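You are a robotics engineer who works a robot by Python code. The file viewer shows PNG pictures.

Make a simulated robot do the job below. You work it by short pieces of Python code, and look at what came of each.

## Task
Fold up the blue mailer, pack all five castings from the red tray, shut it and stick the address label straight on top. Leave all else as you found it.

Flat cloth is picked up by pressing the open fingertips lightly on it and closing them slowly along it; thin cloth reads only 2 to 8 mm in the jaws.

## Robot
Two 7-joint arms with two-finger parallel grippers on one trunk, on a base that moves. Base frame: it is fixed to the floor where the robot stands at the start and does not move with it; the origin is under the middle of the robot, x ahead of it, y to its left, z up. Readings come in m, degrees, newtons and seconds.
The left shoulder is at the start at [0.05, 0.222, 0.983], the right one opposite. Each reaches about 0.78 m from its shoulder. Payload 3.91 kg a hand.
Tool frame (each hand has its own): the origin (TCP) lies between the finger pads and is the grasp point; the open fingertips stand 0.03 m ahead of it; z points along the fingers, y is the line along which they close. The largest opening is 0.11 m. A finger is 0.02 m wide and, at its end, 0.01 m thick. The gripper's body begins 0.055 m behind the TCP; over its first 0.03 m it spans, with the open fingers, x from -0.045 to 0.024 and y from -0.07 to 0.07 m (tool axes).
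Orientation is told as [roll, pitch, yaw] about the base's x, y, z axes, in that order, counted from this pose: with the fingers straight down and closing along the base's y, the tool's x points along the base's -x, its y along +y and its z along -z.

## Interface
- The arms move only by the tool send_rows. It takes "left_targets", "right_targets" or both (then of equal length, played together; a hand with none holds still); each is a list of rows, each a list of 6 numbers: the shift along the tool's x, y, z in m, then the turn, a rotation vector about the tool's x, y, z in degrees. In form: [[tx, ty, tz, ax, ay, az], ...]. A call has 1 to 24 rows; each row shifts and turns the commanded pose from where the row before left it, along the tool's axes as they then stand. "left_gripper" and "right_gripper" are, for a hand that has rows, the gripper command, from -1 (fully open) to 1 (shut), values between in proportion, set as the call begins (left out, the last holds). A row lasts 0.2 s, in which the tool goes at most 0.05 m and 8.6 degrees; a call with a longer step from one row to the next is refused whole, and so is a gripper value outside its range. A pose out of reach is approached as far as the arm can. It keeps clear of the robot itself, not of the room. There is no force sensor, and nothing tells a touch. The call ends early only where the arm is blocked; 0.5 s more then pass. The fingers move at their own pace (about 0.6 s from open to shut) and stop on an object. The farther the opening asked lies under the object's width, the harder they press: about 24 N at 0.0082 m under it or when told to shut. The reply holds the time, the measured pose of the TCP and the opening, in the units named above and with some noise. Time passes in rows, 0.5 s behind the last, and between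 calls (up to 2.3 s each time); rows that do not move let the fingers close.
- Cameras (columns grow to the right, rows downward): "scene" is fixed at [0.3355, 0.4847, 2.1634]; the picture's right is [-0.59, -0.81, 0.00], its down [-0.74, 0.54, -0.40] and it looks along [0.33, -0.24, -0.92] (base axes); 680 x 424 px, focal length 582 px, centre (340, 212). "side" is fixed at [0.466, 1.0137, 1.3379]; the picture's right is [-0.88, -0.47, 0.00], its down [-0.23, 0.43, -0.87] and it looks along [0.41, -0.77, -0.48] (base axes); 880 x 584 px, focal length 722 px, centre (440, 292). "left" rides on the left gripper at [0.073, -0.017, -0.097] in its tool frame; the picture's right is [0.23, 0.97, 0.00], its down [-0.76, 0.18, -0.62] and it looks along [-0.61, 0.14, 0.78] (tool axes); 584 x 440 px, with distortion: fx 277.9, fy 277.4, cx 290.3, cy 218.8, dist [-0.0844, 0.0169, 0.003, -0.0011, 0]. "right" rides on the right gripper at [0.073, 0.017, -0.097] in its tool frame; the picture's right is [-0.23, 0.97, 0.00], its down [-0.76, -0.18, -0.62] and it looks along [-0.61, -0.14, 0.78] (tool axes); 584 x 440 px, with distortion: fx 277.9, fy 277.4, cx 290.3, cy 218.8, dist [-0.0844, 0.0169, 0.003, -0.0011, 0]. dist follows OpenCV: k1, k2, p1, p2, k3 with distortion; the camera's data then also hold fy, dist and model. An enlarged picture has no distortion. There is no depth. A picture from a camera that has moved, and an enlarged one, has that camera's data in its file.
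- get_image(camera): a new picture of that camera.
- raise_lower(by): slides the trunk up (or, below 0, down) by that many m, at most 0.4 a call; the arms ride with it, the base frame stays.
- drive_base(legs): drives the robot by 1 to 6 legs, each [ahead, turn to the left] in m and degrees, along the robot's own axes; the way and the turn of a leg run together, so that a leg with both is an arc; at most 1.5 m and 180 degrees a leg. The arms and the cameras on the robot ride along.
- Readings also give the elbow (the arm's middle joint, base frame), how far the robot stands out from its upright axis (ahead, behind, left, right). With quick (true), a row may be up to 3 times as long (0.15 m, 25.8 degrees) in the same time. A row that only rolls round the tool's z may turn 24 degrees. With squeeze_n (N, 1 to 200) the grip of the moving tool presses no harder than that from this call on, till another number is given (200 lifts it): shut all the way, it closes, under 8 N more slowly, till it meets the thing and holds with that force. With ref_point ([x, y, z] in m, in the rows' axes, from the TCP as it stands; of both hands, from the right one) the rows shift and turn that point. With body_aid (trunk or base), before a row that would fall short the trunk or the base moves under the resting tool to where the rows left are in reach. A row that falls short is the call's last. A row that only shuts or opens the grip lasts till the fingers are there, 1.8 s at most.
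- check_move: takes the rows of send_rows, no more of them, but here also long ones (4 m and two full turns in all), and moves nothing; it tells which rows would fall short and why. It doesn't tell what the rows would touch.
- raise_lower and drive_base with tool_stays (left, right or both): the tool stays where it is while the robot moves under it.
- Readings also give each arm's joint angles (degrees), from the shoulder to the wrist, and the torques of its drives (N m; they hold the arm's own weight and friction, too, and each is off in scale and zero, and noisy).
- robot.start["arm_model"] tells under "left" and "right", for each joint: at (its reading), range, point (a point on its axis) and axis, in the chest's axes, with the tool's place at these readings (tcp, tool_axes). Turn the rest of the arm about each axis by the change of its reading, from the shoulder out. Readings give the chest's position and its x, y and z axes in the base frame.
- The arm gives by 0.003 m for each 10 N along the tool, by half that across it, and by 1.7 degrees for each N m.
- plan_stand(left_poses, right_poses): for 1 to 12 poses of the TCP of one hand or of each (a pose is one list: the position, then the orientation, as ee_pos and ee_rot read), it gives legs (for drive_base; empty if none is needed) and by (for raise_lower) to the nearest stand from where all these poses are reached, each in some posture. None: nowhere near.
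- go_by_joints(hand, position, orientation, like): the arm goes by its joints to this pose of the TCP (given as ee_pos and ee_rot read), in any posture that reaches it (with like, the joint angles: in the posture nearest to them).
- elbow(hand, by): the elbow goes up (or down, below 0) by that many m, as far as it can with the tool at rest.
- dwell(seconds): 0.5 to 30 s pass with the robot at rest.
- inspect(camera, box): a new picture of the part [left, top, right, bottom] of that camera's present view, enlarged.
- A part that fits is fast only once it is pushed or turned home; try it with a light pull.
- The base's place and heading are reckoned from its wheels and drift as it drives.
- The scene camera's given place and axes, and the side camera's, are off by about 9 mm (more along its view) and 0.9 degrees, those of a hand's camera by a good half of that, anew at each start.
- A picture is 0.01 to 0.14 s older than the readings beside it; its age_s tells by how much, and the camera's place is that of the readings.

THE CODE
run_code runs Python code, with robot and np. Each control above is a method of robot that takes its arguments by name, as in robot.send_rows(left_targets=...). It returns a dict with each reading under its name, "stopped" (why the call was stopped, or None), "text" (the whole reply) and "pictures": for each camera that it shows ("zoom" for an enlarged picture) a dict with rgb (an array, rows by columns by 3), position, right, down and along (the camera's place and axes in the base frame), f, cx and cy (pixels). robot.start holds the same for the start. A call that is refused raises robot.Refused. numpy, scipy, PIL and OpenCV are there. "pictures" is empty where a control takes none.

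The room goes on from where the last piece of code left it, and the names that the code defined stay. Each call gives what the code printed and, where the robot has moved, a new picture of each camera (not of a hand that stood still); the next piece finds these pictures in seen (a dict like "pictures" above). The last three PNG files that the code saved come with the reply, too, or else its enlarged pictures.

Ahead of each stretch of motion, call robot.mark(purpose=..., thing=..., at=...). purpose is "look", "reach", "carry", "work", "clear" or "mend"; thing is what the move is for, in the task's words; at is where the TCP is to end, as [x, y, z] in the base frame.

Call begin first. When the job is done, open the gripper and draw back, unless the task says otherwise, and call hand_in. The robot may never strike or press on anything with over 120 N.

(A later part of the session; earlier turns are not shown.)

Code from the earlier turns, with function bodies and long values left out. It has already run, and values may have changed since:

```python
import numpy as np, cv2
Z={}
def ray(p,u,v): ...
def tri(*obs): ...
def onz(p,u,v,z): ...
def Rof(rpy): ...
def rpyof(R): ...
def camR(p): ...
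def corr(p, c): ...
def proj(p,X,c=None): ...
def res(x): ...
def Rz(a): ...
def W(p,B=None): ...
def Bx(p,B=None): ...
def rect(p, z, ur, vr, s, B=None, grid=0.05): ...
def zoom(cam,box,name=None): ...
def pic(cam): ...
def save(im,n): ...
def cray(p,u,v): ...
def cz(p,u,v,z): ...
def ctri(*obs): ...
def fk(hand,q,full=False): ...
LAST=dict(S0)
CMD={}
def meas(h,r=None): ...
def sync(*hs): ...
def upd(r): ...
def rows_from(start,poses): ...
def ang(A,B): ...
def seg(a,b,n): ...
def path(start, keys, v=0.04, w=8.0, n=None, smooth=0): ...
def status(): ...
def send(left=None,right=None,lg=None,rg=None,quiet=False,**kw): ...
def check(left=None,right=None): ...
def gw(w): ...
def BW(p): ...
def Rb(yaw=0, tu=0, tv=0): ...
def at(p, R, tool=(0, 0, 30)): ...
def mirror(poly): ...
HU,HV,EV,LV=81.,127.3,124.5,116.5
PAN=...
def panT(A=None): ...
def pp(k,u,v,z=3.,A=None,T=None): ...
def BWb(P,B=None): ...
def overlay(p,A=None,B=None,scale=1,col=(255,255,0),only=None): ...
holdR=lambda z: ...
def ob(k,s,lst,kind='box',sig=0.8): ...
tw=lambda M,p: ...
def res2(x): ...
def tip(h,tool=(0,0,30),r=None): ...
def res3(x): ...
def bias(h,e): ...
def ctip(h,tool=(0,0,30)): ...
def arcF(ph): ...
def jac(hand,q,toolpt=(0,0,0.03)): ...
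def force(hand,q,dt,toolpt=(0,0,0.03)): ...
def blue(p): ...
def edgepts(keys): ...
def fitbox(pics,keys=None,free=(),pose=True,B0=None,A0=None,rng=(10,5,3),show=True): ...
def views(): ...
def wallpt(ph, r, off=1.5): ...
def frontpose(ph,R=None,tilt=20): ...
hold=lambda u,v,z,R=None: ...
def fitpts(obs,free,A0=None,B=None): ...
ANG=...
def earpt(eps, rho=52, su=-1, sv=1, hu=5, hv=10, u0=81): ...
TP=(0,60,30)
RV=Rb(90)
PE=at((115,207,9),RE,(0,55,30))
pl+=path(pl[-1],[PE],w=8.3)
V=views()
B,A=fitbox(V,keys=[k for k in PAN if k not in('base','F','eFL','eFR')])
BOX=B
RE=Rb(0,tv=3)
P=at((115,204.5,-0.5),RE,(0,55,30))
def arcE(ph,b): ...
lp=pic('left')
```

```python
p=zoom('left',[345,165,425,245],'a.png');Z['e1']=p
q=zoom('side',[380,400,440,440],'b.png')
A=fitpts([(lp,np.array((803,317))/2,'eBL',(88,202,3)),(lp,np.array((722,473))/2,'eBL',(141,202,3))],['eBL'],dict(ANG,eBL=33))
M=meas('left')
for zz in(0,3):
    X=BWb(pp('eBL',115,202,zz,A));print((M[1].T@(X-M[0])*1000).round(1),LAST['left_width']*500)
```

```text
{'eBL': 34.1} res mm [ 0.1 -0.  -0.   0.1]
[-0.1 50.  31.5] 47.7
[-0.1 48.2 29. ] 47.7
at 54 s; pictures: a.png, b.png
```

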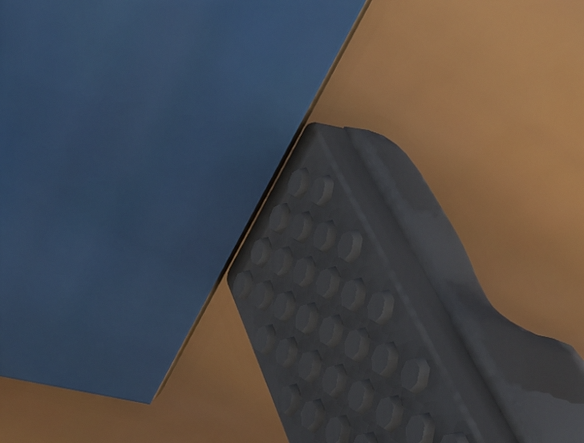

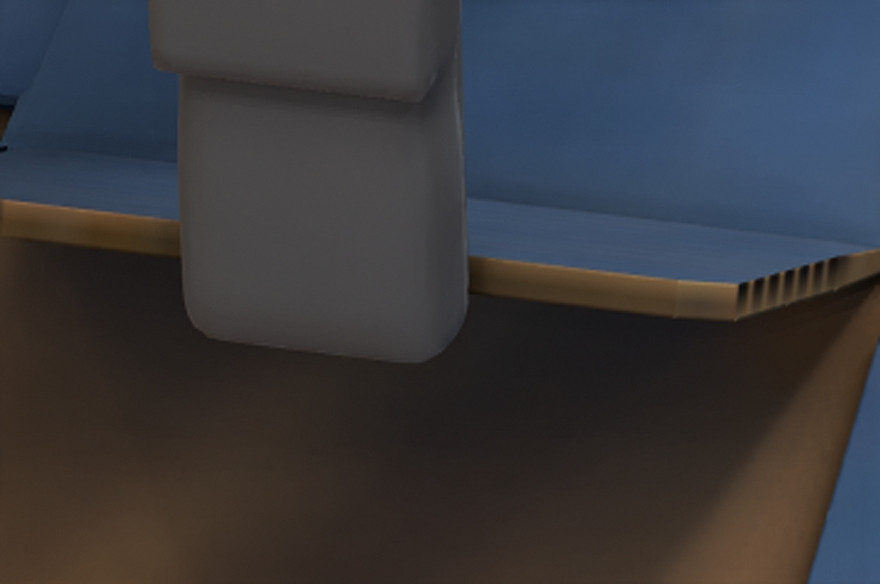

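```python
PT55=(0,55,30);UE=115
def hookL(ph,R,r=77.5,v0=EV,u=UE,tilt=20,dep=16,rin=None):
    if ph<=90-tilt:
        o,z=wallpt(ph,r);return at((u,v0+o,z),R,(0,55,30-dep))
    o,z=wallpt(ph,rin or r-dep);return at((u,v0+o,z),R,PT55)
R20=Rb(0,tv=20)
pl=[at((UE,203,43),Rb(0,tv=6),PT55),at((UE,211,23),Rb(0,tv=13),PT55),at((UE,205,6),R20,PT55)]
p2=[hookL(a,R20) for a in(17,30,45,58,70,88,106,124,142,158,167)]
check(pl+p2)
r=send(pl,lg=-1,squeeze_n=200)
lp=pic('left');sp=zoom('side',[330,350,470,490])
B_,A=fitbox([lp,sp],keys=['eBL'],free=['eBL'],pose=False,A0=dict(ANG,eBL=15),rng=(8,5,3))
save(overlay(lp,A=A,scale=2),'a.png')
if A['eBL']>=11:
    robot.mark(purpose='work',thing='blue mailer: fold in the left back ear',at=list(map(float,p2[-1][0])))
    r=send(p2);print(LAST['left_joint torques'],tip('left',PT55))
    save(overlay(pic('left'),A=dict(ANG,eBL=168),scale=2),'b.png')
```

```text
left every row is in reach
  > left joints allow a turn about the tool's z of: [0.0, -350.0]
left box mm [116.2 164.1  53.6] err [1.2 0.6 0.6] rot err 0.4 w 110.1 q [  83   26  -99   53  -68   71 -165]
right box mm [ 35.5 -88.3  33.4] err [1.5 2.8 7.4] rot err 0.3 w 110.1 q [  84   24 -102   87  -95   75 -112]
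chest [0.3436, 0.0729, 1.1109] t 57.4
fit [0.7435 0.262 ] 17.06 {'eBL': np.float64(16.5)} n [23, 15] med 0.85
  > left joints allow a turn about the tool's z of: [20.0, -340.0]
left box mm [116.8  25.5  64.3] err [1.8 2.  0.5] rot err 0.4 w 110.0 q [  85   11 -101   53  -69   67 -150]
right box mm [ 35.5 -88.3  33.4] err [1.5 2.8 7.4] rot err 0.3 w 110.1 q [  84   24 -102   87  -95   75 -112]
chest [0.343, 0.0753, 1.1117] t 60.0
[16.4, -0.22, 4.94, -0.67, 0.07, -0.3, -0.16] [116.6088  67.0458  17.4436]
at 60 s; pictures: scene, left, side, a.png, b.png
```

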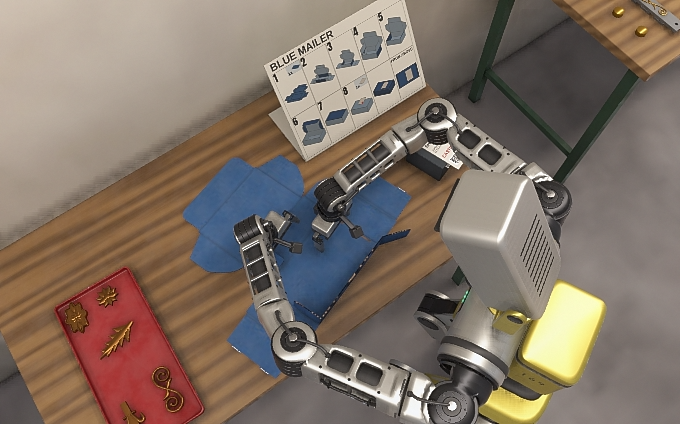

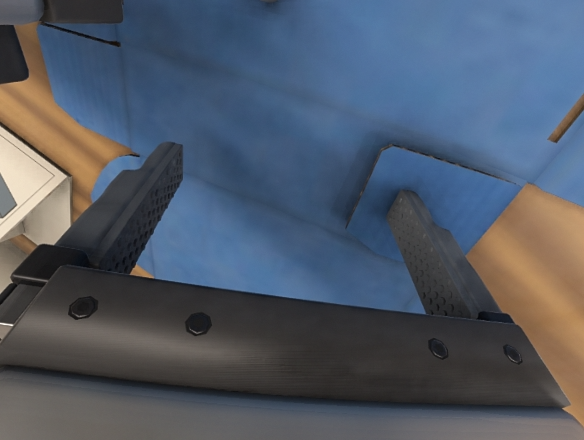

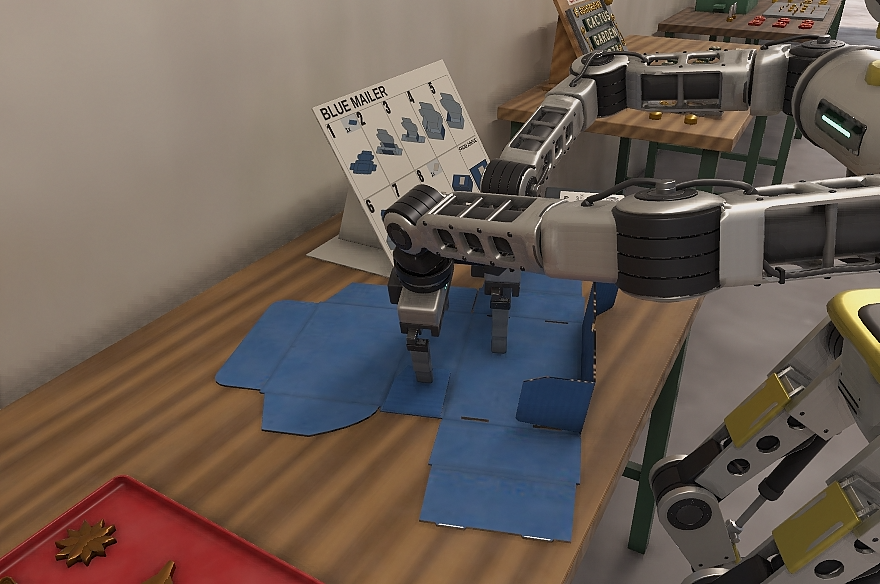

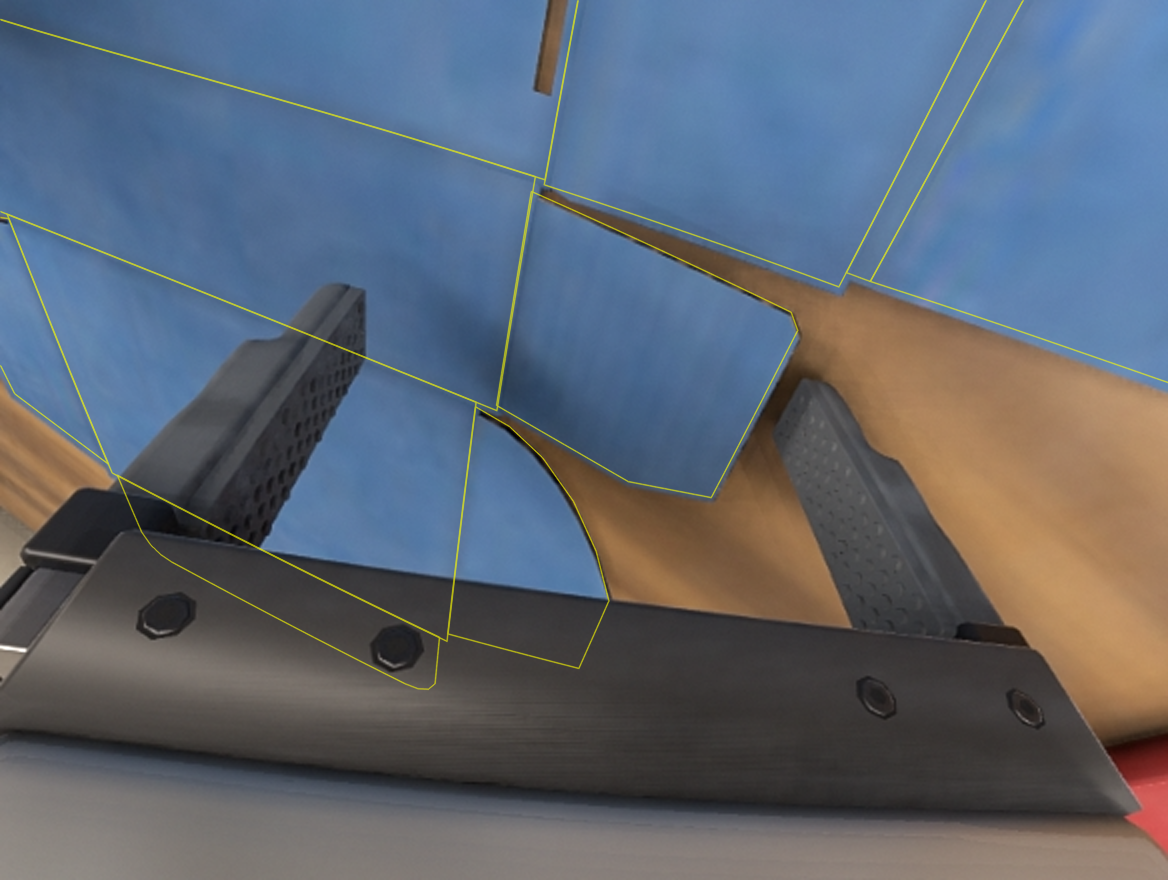

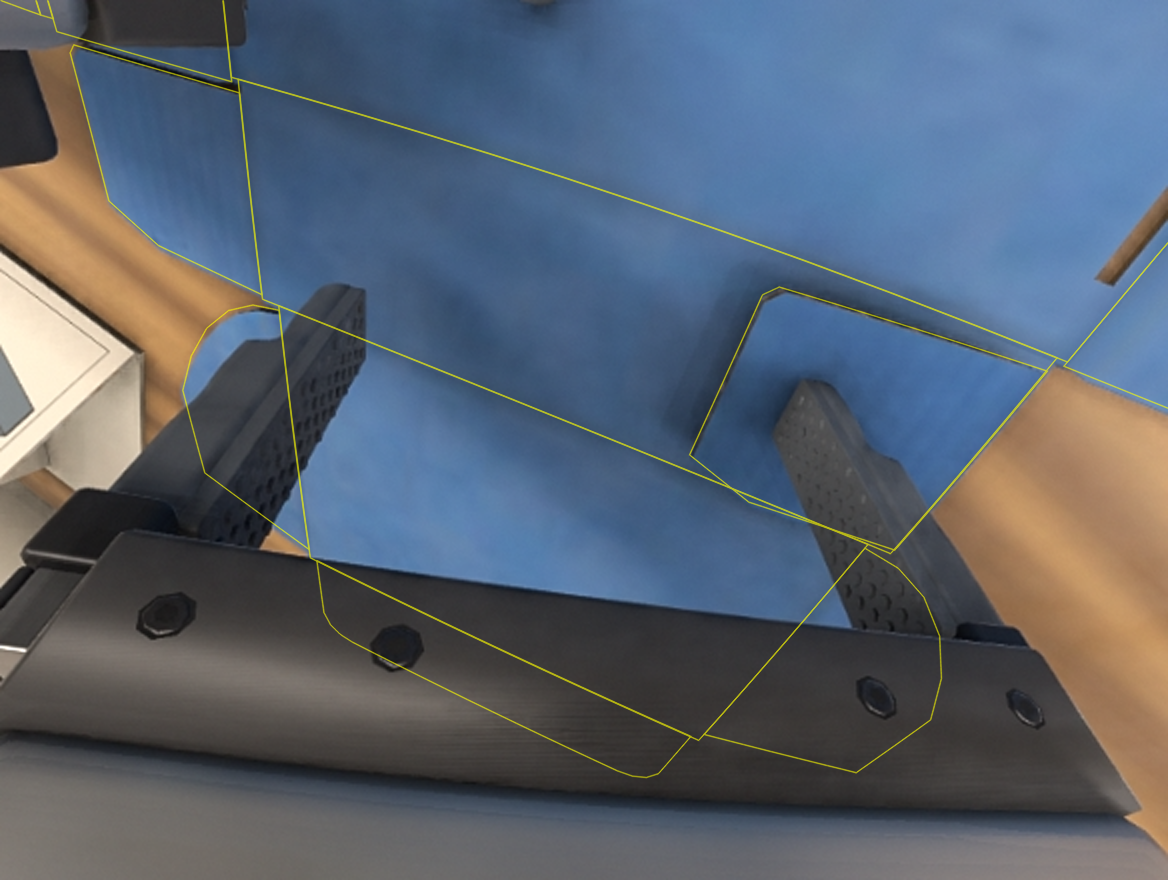

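```python
R20=Rb(0,tv=20)
pl=[hookL(a,R20) for a in(170,158,138,116,96,82)]
PG=at((125,EV+1,47),Rb(0))
pl+=path(pl[-1],[PG],n=4)
RH=Rb(0)
pr=[CMD['right']]*6+[hold(33,-86,11),hold(27,-60,14),hold(21,-37,9),hold(20,-35,1),hold(20,-35,-6)]
check(pl,pr)
robot.mark(purpose='reach',thing='blue mailer: take the left back ear as a handle',at=list(map(float,PG[0])))
r=send(pl,pr)
V=views();B,A=fitbox(V,keys=[k for k in PAN if k not in('base','F','eFL','eFR','eBL')]);BOX=B
lp=pic('left');save(overlay(lp,A=dict(ANG,eBL=90),scale=2),'a.png');save(overlay(V[0],A=dict(ANG,eBL=90),scale=1.5),'b.png')
```

```text
left every row is in reach
right every row is in reach
  > left joints allow a turn about the tool's z of: [20.0, -330.0] | right joints allow a turn about the tool's z of: [280.0, -60.0]
left box mm [125.2 125.9  76. ] err [ 0.2  0.4 -1. ] rot err 0.2 w 110.1 q [  90   14 -108   51  -78   77 -150]
right box mm [ 20.8 -33.5  32.4] err [0.8 1.5 8.4] rot err 0.3 w 110.2 q [  83   15 -102   82  -95   76 -104]
chest [0.3426, 0.075, 1.1117] t 63.0
fit [0.7435 0.2624] 16.92 {} n [183, 153] med 0.25
at 63 s; pictures: scene, right, left, side, a.png, b.png
```

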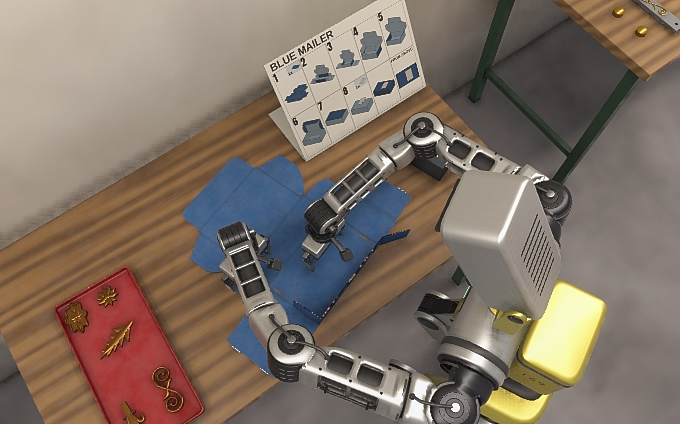

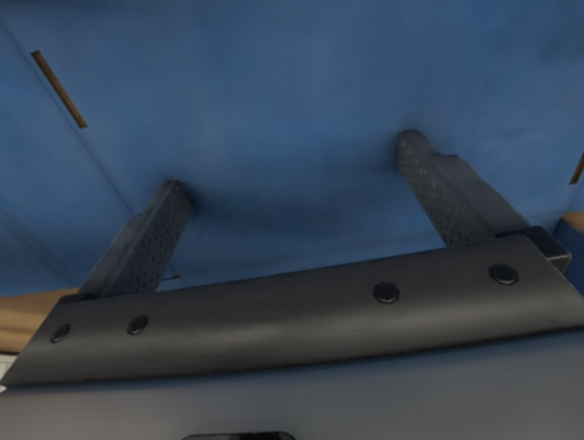

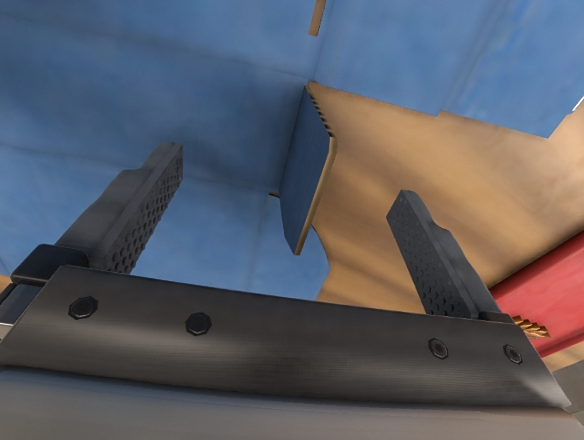

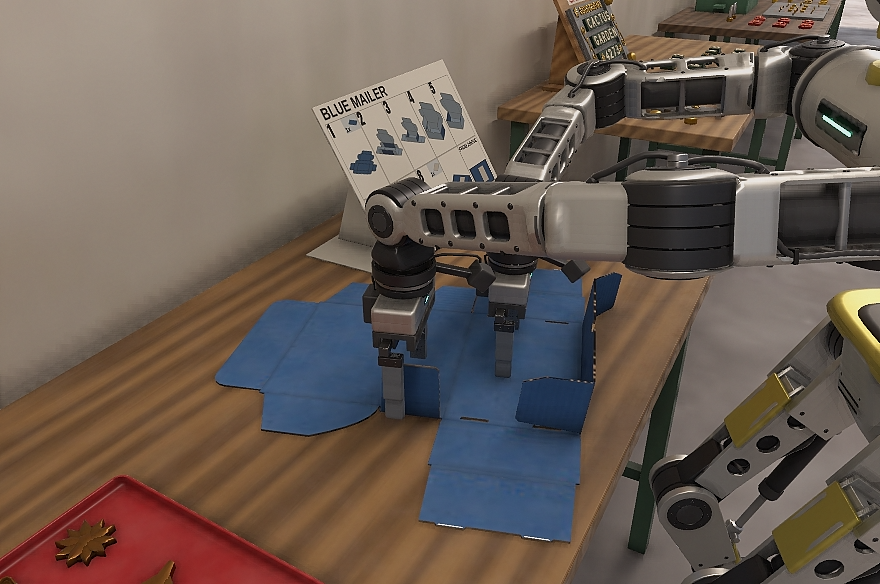

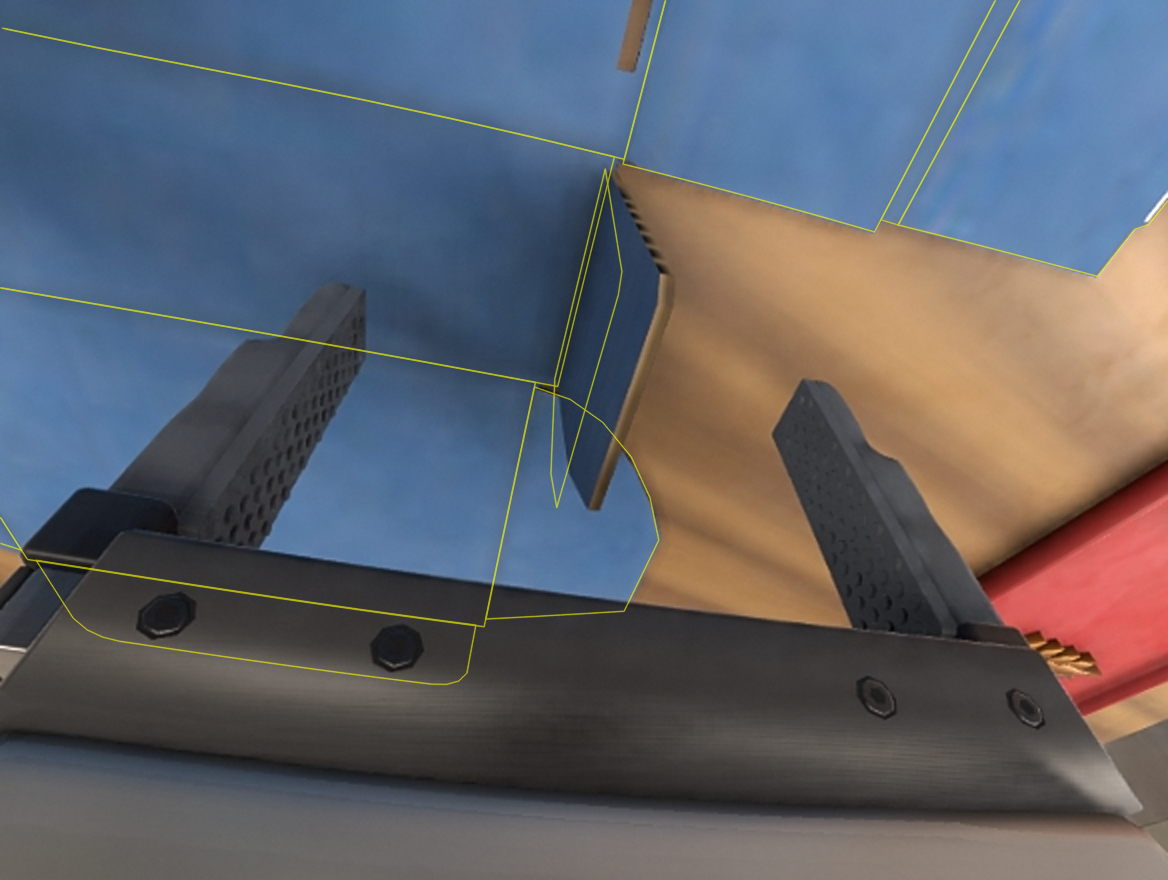

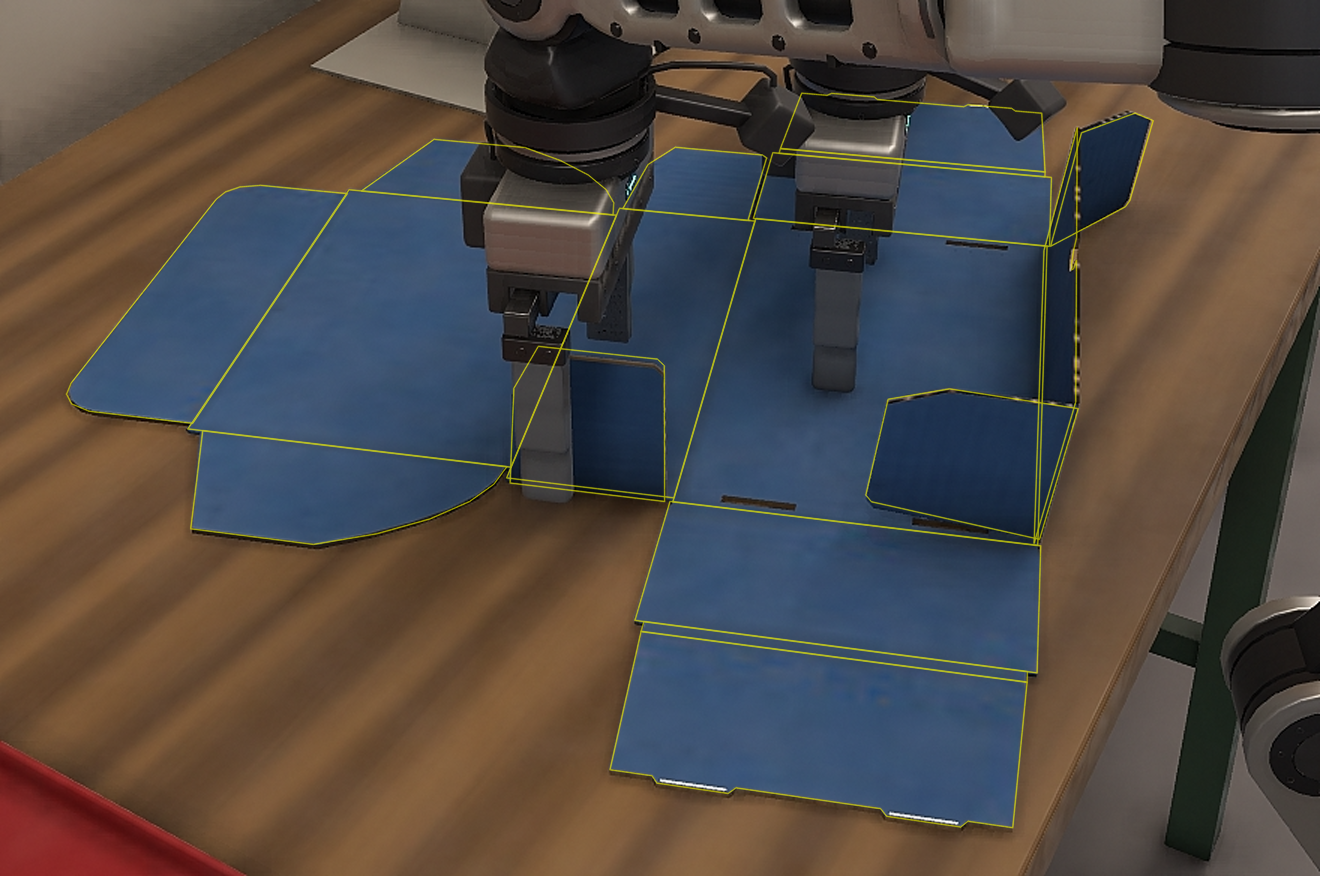

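```python
ANG['eBL']=84
def backpose(ph,r_=44,e_=61.5):
    a=np.radians(ph);return at((81+r_*np.cos(a)-e_*np.sin(a),EV+0.5,1.5+r_*np.sin(a)+e_*np.cos(a)),Rb(0,tu=-18*ph/88),(0,0,14))
check([backpose(a) for a in range(0,91,10)])
robot.mark(purpose='work',thing='blue mailer: raise the back wall',at=list(map(float,backpose(85)[0])))
P=backpose(0)
r=send([P]*5,lg=1,squeeze_n=12,quiet=True);print(LAST['left_width'])
r=send([backpose(a) for a in(4,12,21,30,40)])
print(LAST['left_joint torques'])
V=views();B,A=fitbox(V,keys=['oL','iL','oR','iR']);
for b0 in(25,32,39): B_,A=fitbox(V,keys=['lid','tuck','dL','dR'],free=['B','lid'],pose=False,B0=B,A0=dict(ANG,B=b0),rng=(15,10,5,3))
save(overlay(V[0],A=A,B=B,scale=1.5),'a.png');save(overlay(pic('left'),A=A,B=B,scale=2),'b.png')
```

```text
left every row is in reach
0.0703
  > left joints allow a turn about the tool's z of: [40.0, -300.0]
left box mm [ 72.2 126.8  89. ] err [-1.   1.8 -1.8] rot err 0.2 w 15.3 q [  99   27 -114   84  -86   66 -131]
right box mm [ 20.8 -33.8  32.4] err [0.9 1.5 8.4] rot err 0.3 w 110.2 q [  84   15 -101   83  -95   76 -104]
chest [0.3428, 0.0738, 1.1073] t 67.0
[15.6, 0.96, 5.89, -0.94, -0.26, -0.22, 0.01]
fit [0.7438 0.2622] 16.94 {} n [82, 54] med 0.11
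fit [0.7438 0.2622] 16.94 {'B': np.float64(-0.0), 'lid': np.float64(-0.1)} n [100, 95] med 0.21
fit [0.7438 0.2622] 16.94 {'B': np.float64(1.9), 'lid': np.float64(41.2)} n [4, 17] med 0.20
fit [0.7438 0.2622] 16.94 {'B': np.float64(46.0), 'lid': np.float64(-5.3)} n [2, 8] med 0.08
at 67 s; pictures: scene, left, side, a.png, b.png
```

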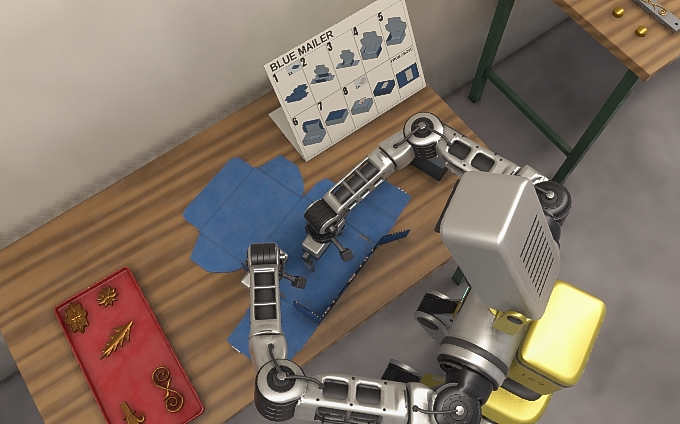

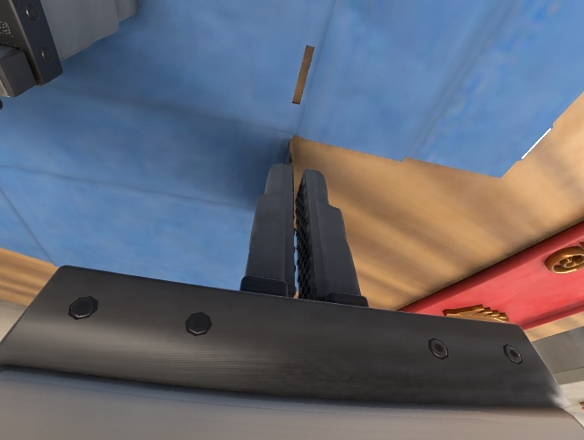

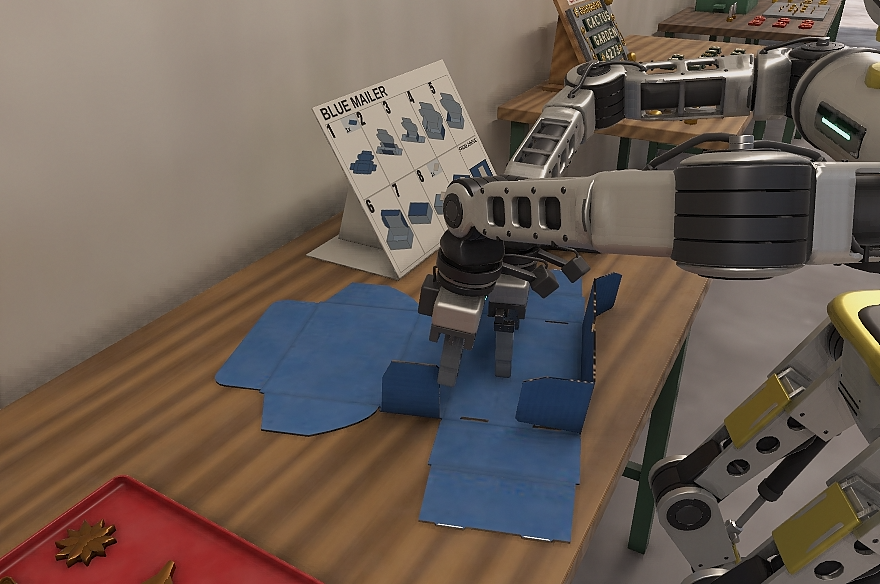

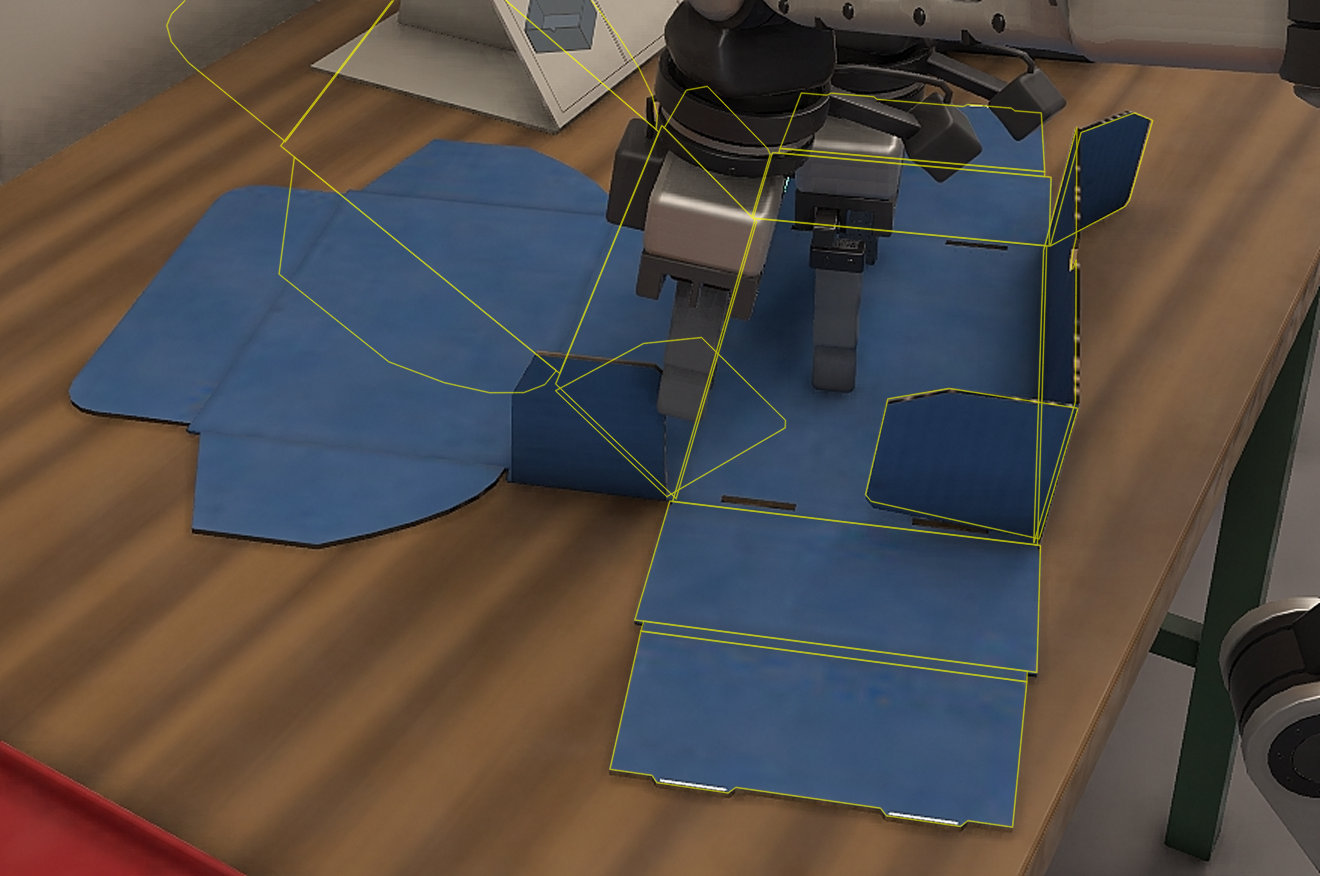

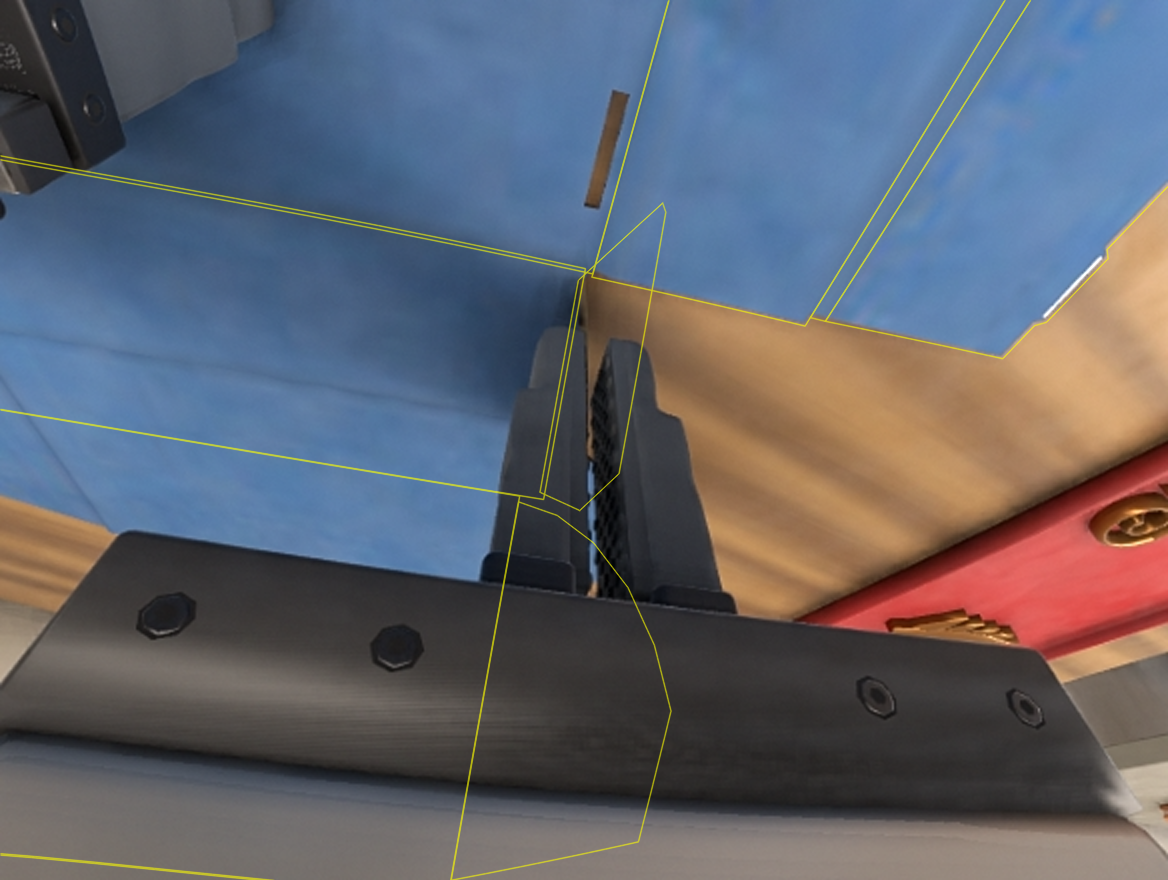

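```python
def grip(h,sq,target,tries=4,g=1):
    k={'lg' if h=='left' else 'rg':g}
    for i in range(tries):
        send(**{h:[CMD[h]]},**k,squeeze_n=sq,quiet=True)
        if LAST[h+'_width']*1000<target: break
    print(h,'width',LAST[h+'_width']*1000,'calls',i+1,'t',LAST['clock']);return LAST[h+'_width']*1000
robot.mark(purpose='mend',thing='blue mailer: take the left back ear anew',at=list(map(float,backpose(0)[0])))
send([backpose(41),backpose(38),backpose(20),backpose(0)],lg=gw(26),squeeze_n=200)
w=grip('left',12,5)
if 0.3<w<5:
    robot.mark(purpose='work',thing='blue mailer: raise the back wall',at=list(map(float,backpose(85)[0])))
    r=send([backpose(a) for a in(4,12,21,30,40)])
    print(LAST['left_joint torques'])
    V=views();B,A=fitbox(V,keys=['oL','iL','oR','iR'])
    save(overlay(V[0],A=dict(ANG,B=35),B=B,scale=1.5),'a.png')
```

```text
> left joints allow a turn about the tool's z of: [20.0, -330.0]
left box mm [125.6 127.8  78.1] err [0.6 2.8 1.1] rot err 0.2 w 25.8 q [  92   13 -110   52  -76   76 -150]
right box mm [ 20.8 -33.8  32.5] err [0.9 1.5 8.5] rot err 0.3 w 110.2 q [  84   15 -101   83  -95   76 -104]
chest [0.3427, 0.0738, 1.1073] t 68.7
left width 2.3 calls 1 t 69.8
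  > left joints allow a turn about the tool's z of: [40.0, -310.0]
left box mm [ 76.9 129.8  90.9] err [3.7 4.8 0.1] rot err 1.1 w 3.2 q [  99   27 -113   83  -87   66 -131]
right box mm [ 18.9 -33.4  33.3] err [-1.1  1.9  9.3] rot err 0.7 w 109.7 q [  84   15 -101   83  -95   76 -105]
chest [0.343, 0.0742, 1.1073] t 71.4
[12.26, -1.24, 5.62, 1.13, 1.21, 0.66, -0.25]
fit [0.7376 0.2608] 19.72 {} n [82, 49] med 0.12
at 71 s; pictures: scene, left, side, a.png
```

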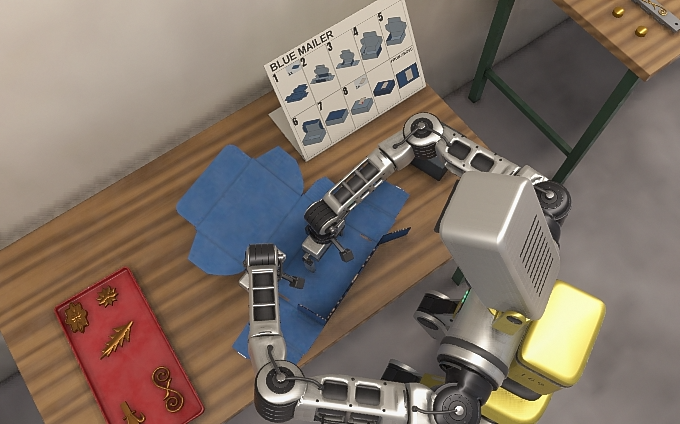

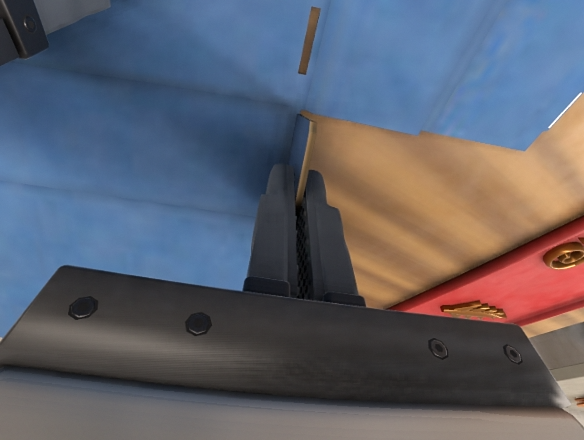

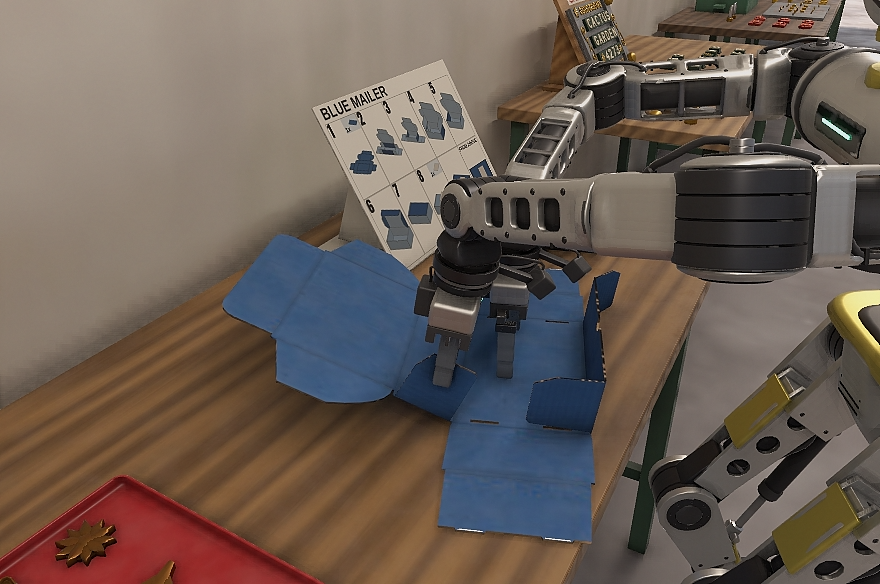

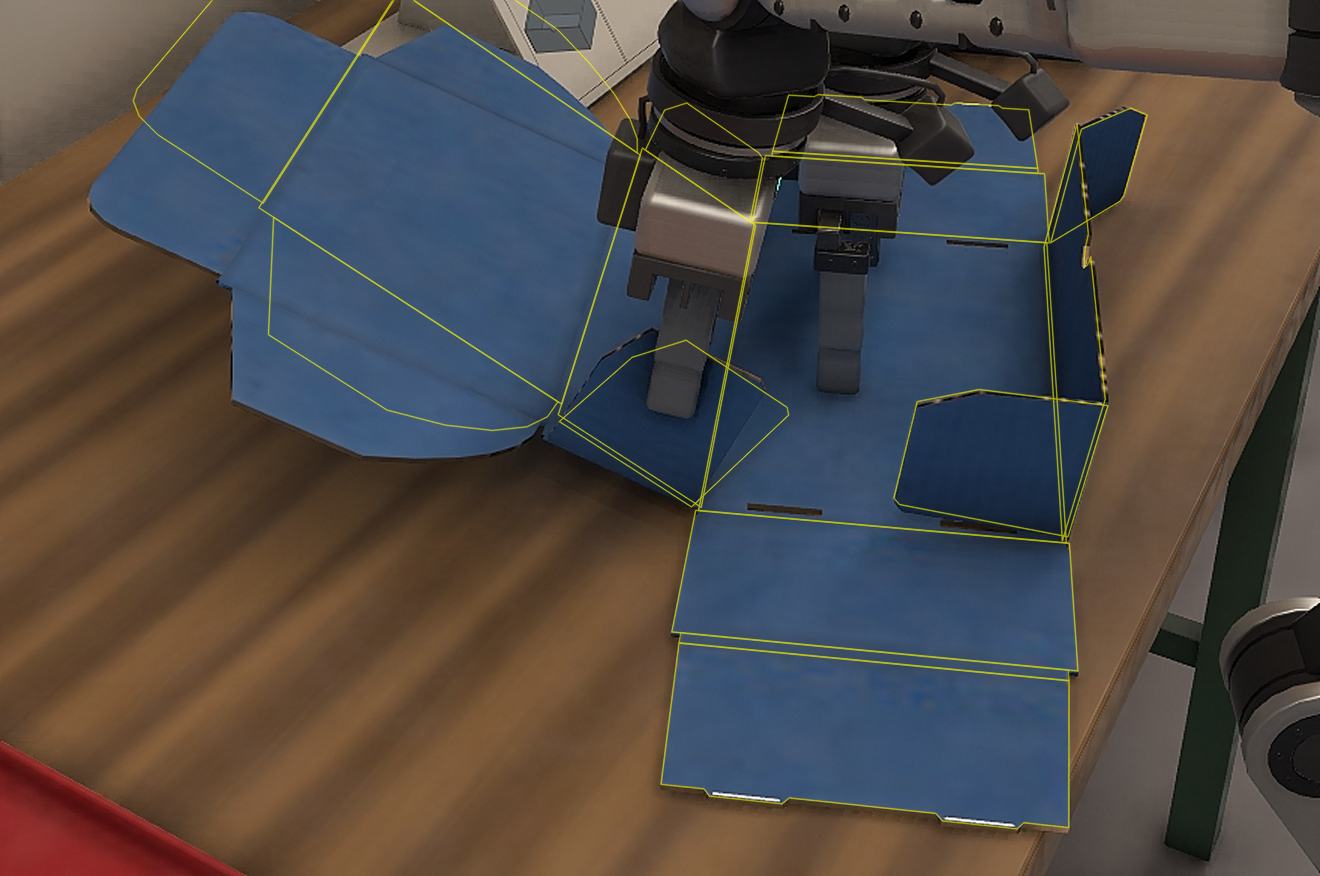

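```python
V=views();B,A=fitbox(V,keys=['oL','iL','oR','iR'],B0=B);BOX=B
B_,A=fitbox(V,keys=['lid','tuck','dL','dR'],free=['B','lid'],pose=False,A0=dict(ANG,B=24,eBL=88),rng=(15,10,5,3));ANG.update(A)
X=tip('left',(0,0,14));print(X,(np.linalg.inv(panT()['eBL'])@[*X,1]),tip('right'),ctip('right'),rpyof(CMD['right'][1]),rpyof(CMD['left'][1]))
print(force('left',LAST['left_joint angles'],np.array([12.26,-1.24,5.62,1.13,1.21,0.66,-0.25])-[15.6,0.96,5.89,-0.94,-0.26,-0.22,0.01],(0,0,0.014)))
save(overlay(V[0],scale=1.5),'a.png')
```

```text
fit [0.7376 0.2608] 19.72 {} n [81, 48] med 0.13
fit [0.7376 0.2608] 19.72 {'B': np.float64(25.2), 'lid': np.float64(-1.6)} n [96, 94] med 0.23
[ 91.4696 125.3853  77.0762] [122.6358 188.4282   2.8465   1.    ] [ 23.2616 -34.7989   3.3   ] [ 24.2974 -36.7448  -6.    ] [ 0.      0.     17.0579] [ 0.     -8.1818 16.9174]
(array([-8.2043, -1.2598, -1.5683]), array([-2.836 , -1.3232, -0.9568,  2.8091,  1.4145,  0.758 , -0.0005]))
at 71 s; pictures: a.png
```

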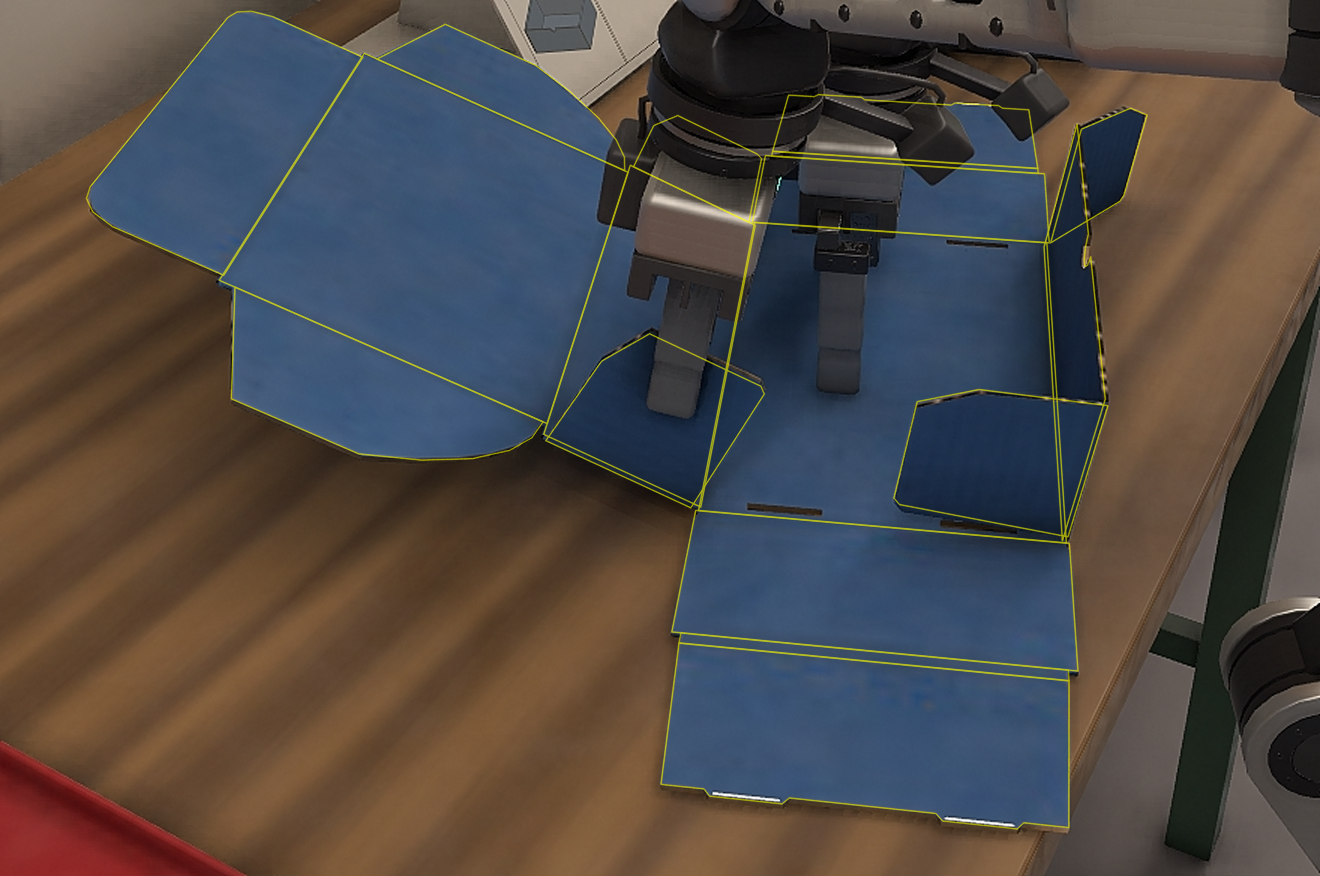

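```python
def backpose(ph,tu,r_=41.6,e_=63.9):
    a=np.radians(ph);return at((81+r_*np.cos(a)-e_*np.sin(a),EV+0.5,1.5+r_*np.sin(a)+e_*np.cos(a)),Rb(-1,tu=tu),(0,0,14))
pl=[backpose(a,t) for a,t in((30,-11),(37,-17),(44,-23),(52,-26),(61,-27),(70,-28),(79,-28),(86,-28))]
check(pl)
send(right=[(CMD['right'][0]+[0,0,-0.002],CMD['right'][1])],quiet=True)
r=send(pl[:5],lg=1,squeeze_n=8)
V=views();B,A=fitbox(V,keys=['oL','iL','oR','iR']);BOX=B
for b0 in(48,56): B_,A=fitbox(V,keys=['lid','tuck','dL','dR'],free=['B','lid'],pose=False,A0=dict(ANG,B=b0),rng=(20,12,5,3))
save(overlay(V[0],A=A,scale=1.5),'a.png');print(LAST['left_joint torques'])
```

```text
left every row is in reach
  > left joints allow a turn about the tool's z of: [80.0, -320.0]
left box mm [ 41.2 126.3  83.1] err [2.3 1.3 1.8] rot err 0.9 w 3.1 q [ 101   36 -120  110 -120   58  -98]
right box mm [ 23.3 -34.7  33.3] err [-0.9  2.  11.3] rot err 0.7 w 109.7 q [  83   14 -102   82  -95   76 -105]
chest [0.3426, 0.0737, 1.114] t 73.3
fit [0.7375 0.2609] 19.74 {} n [67, 61] med 0.15
fit [0.7375 0.2609] 19.74 {'B': np.float64(54.2), 'lid': np.float64(-0.6)} n [47, 94] med 0.34
fit [0.7375 0.2609] 19.74 {'B': np.float64(54.2), 'lid': np.float64(-0.6)} n [47, 94] med 0.34
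[10.93, -0.35, 3.69, 1.2, 0.53, 0.57, -0.16]
at 73 s; pictures: scene, left, side, a.png
```

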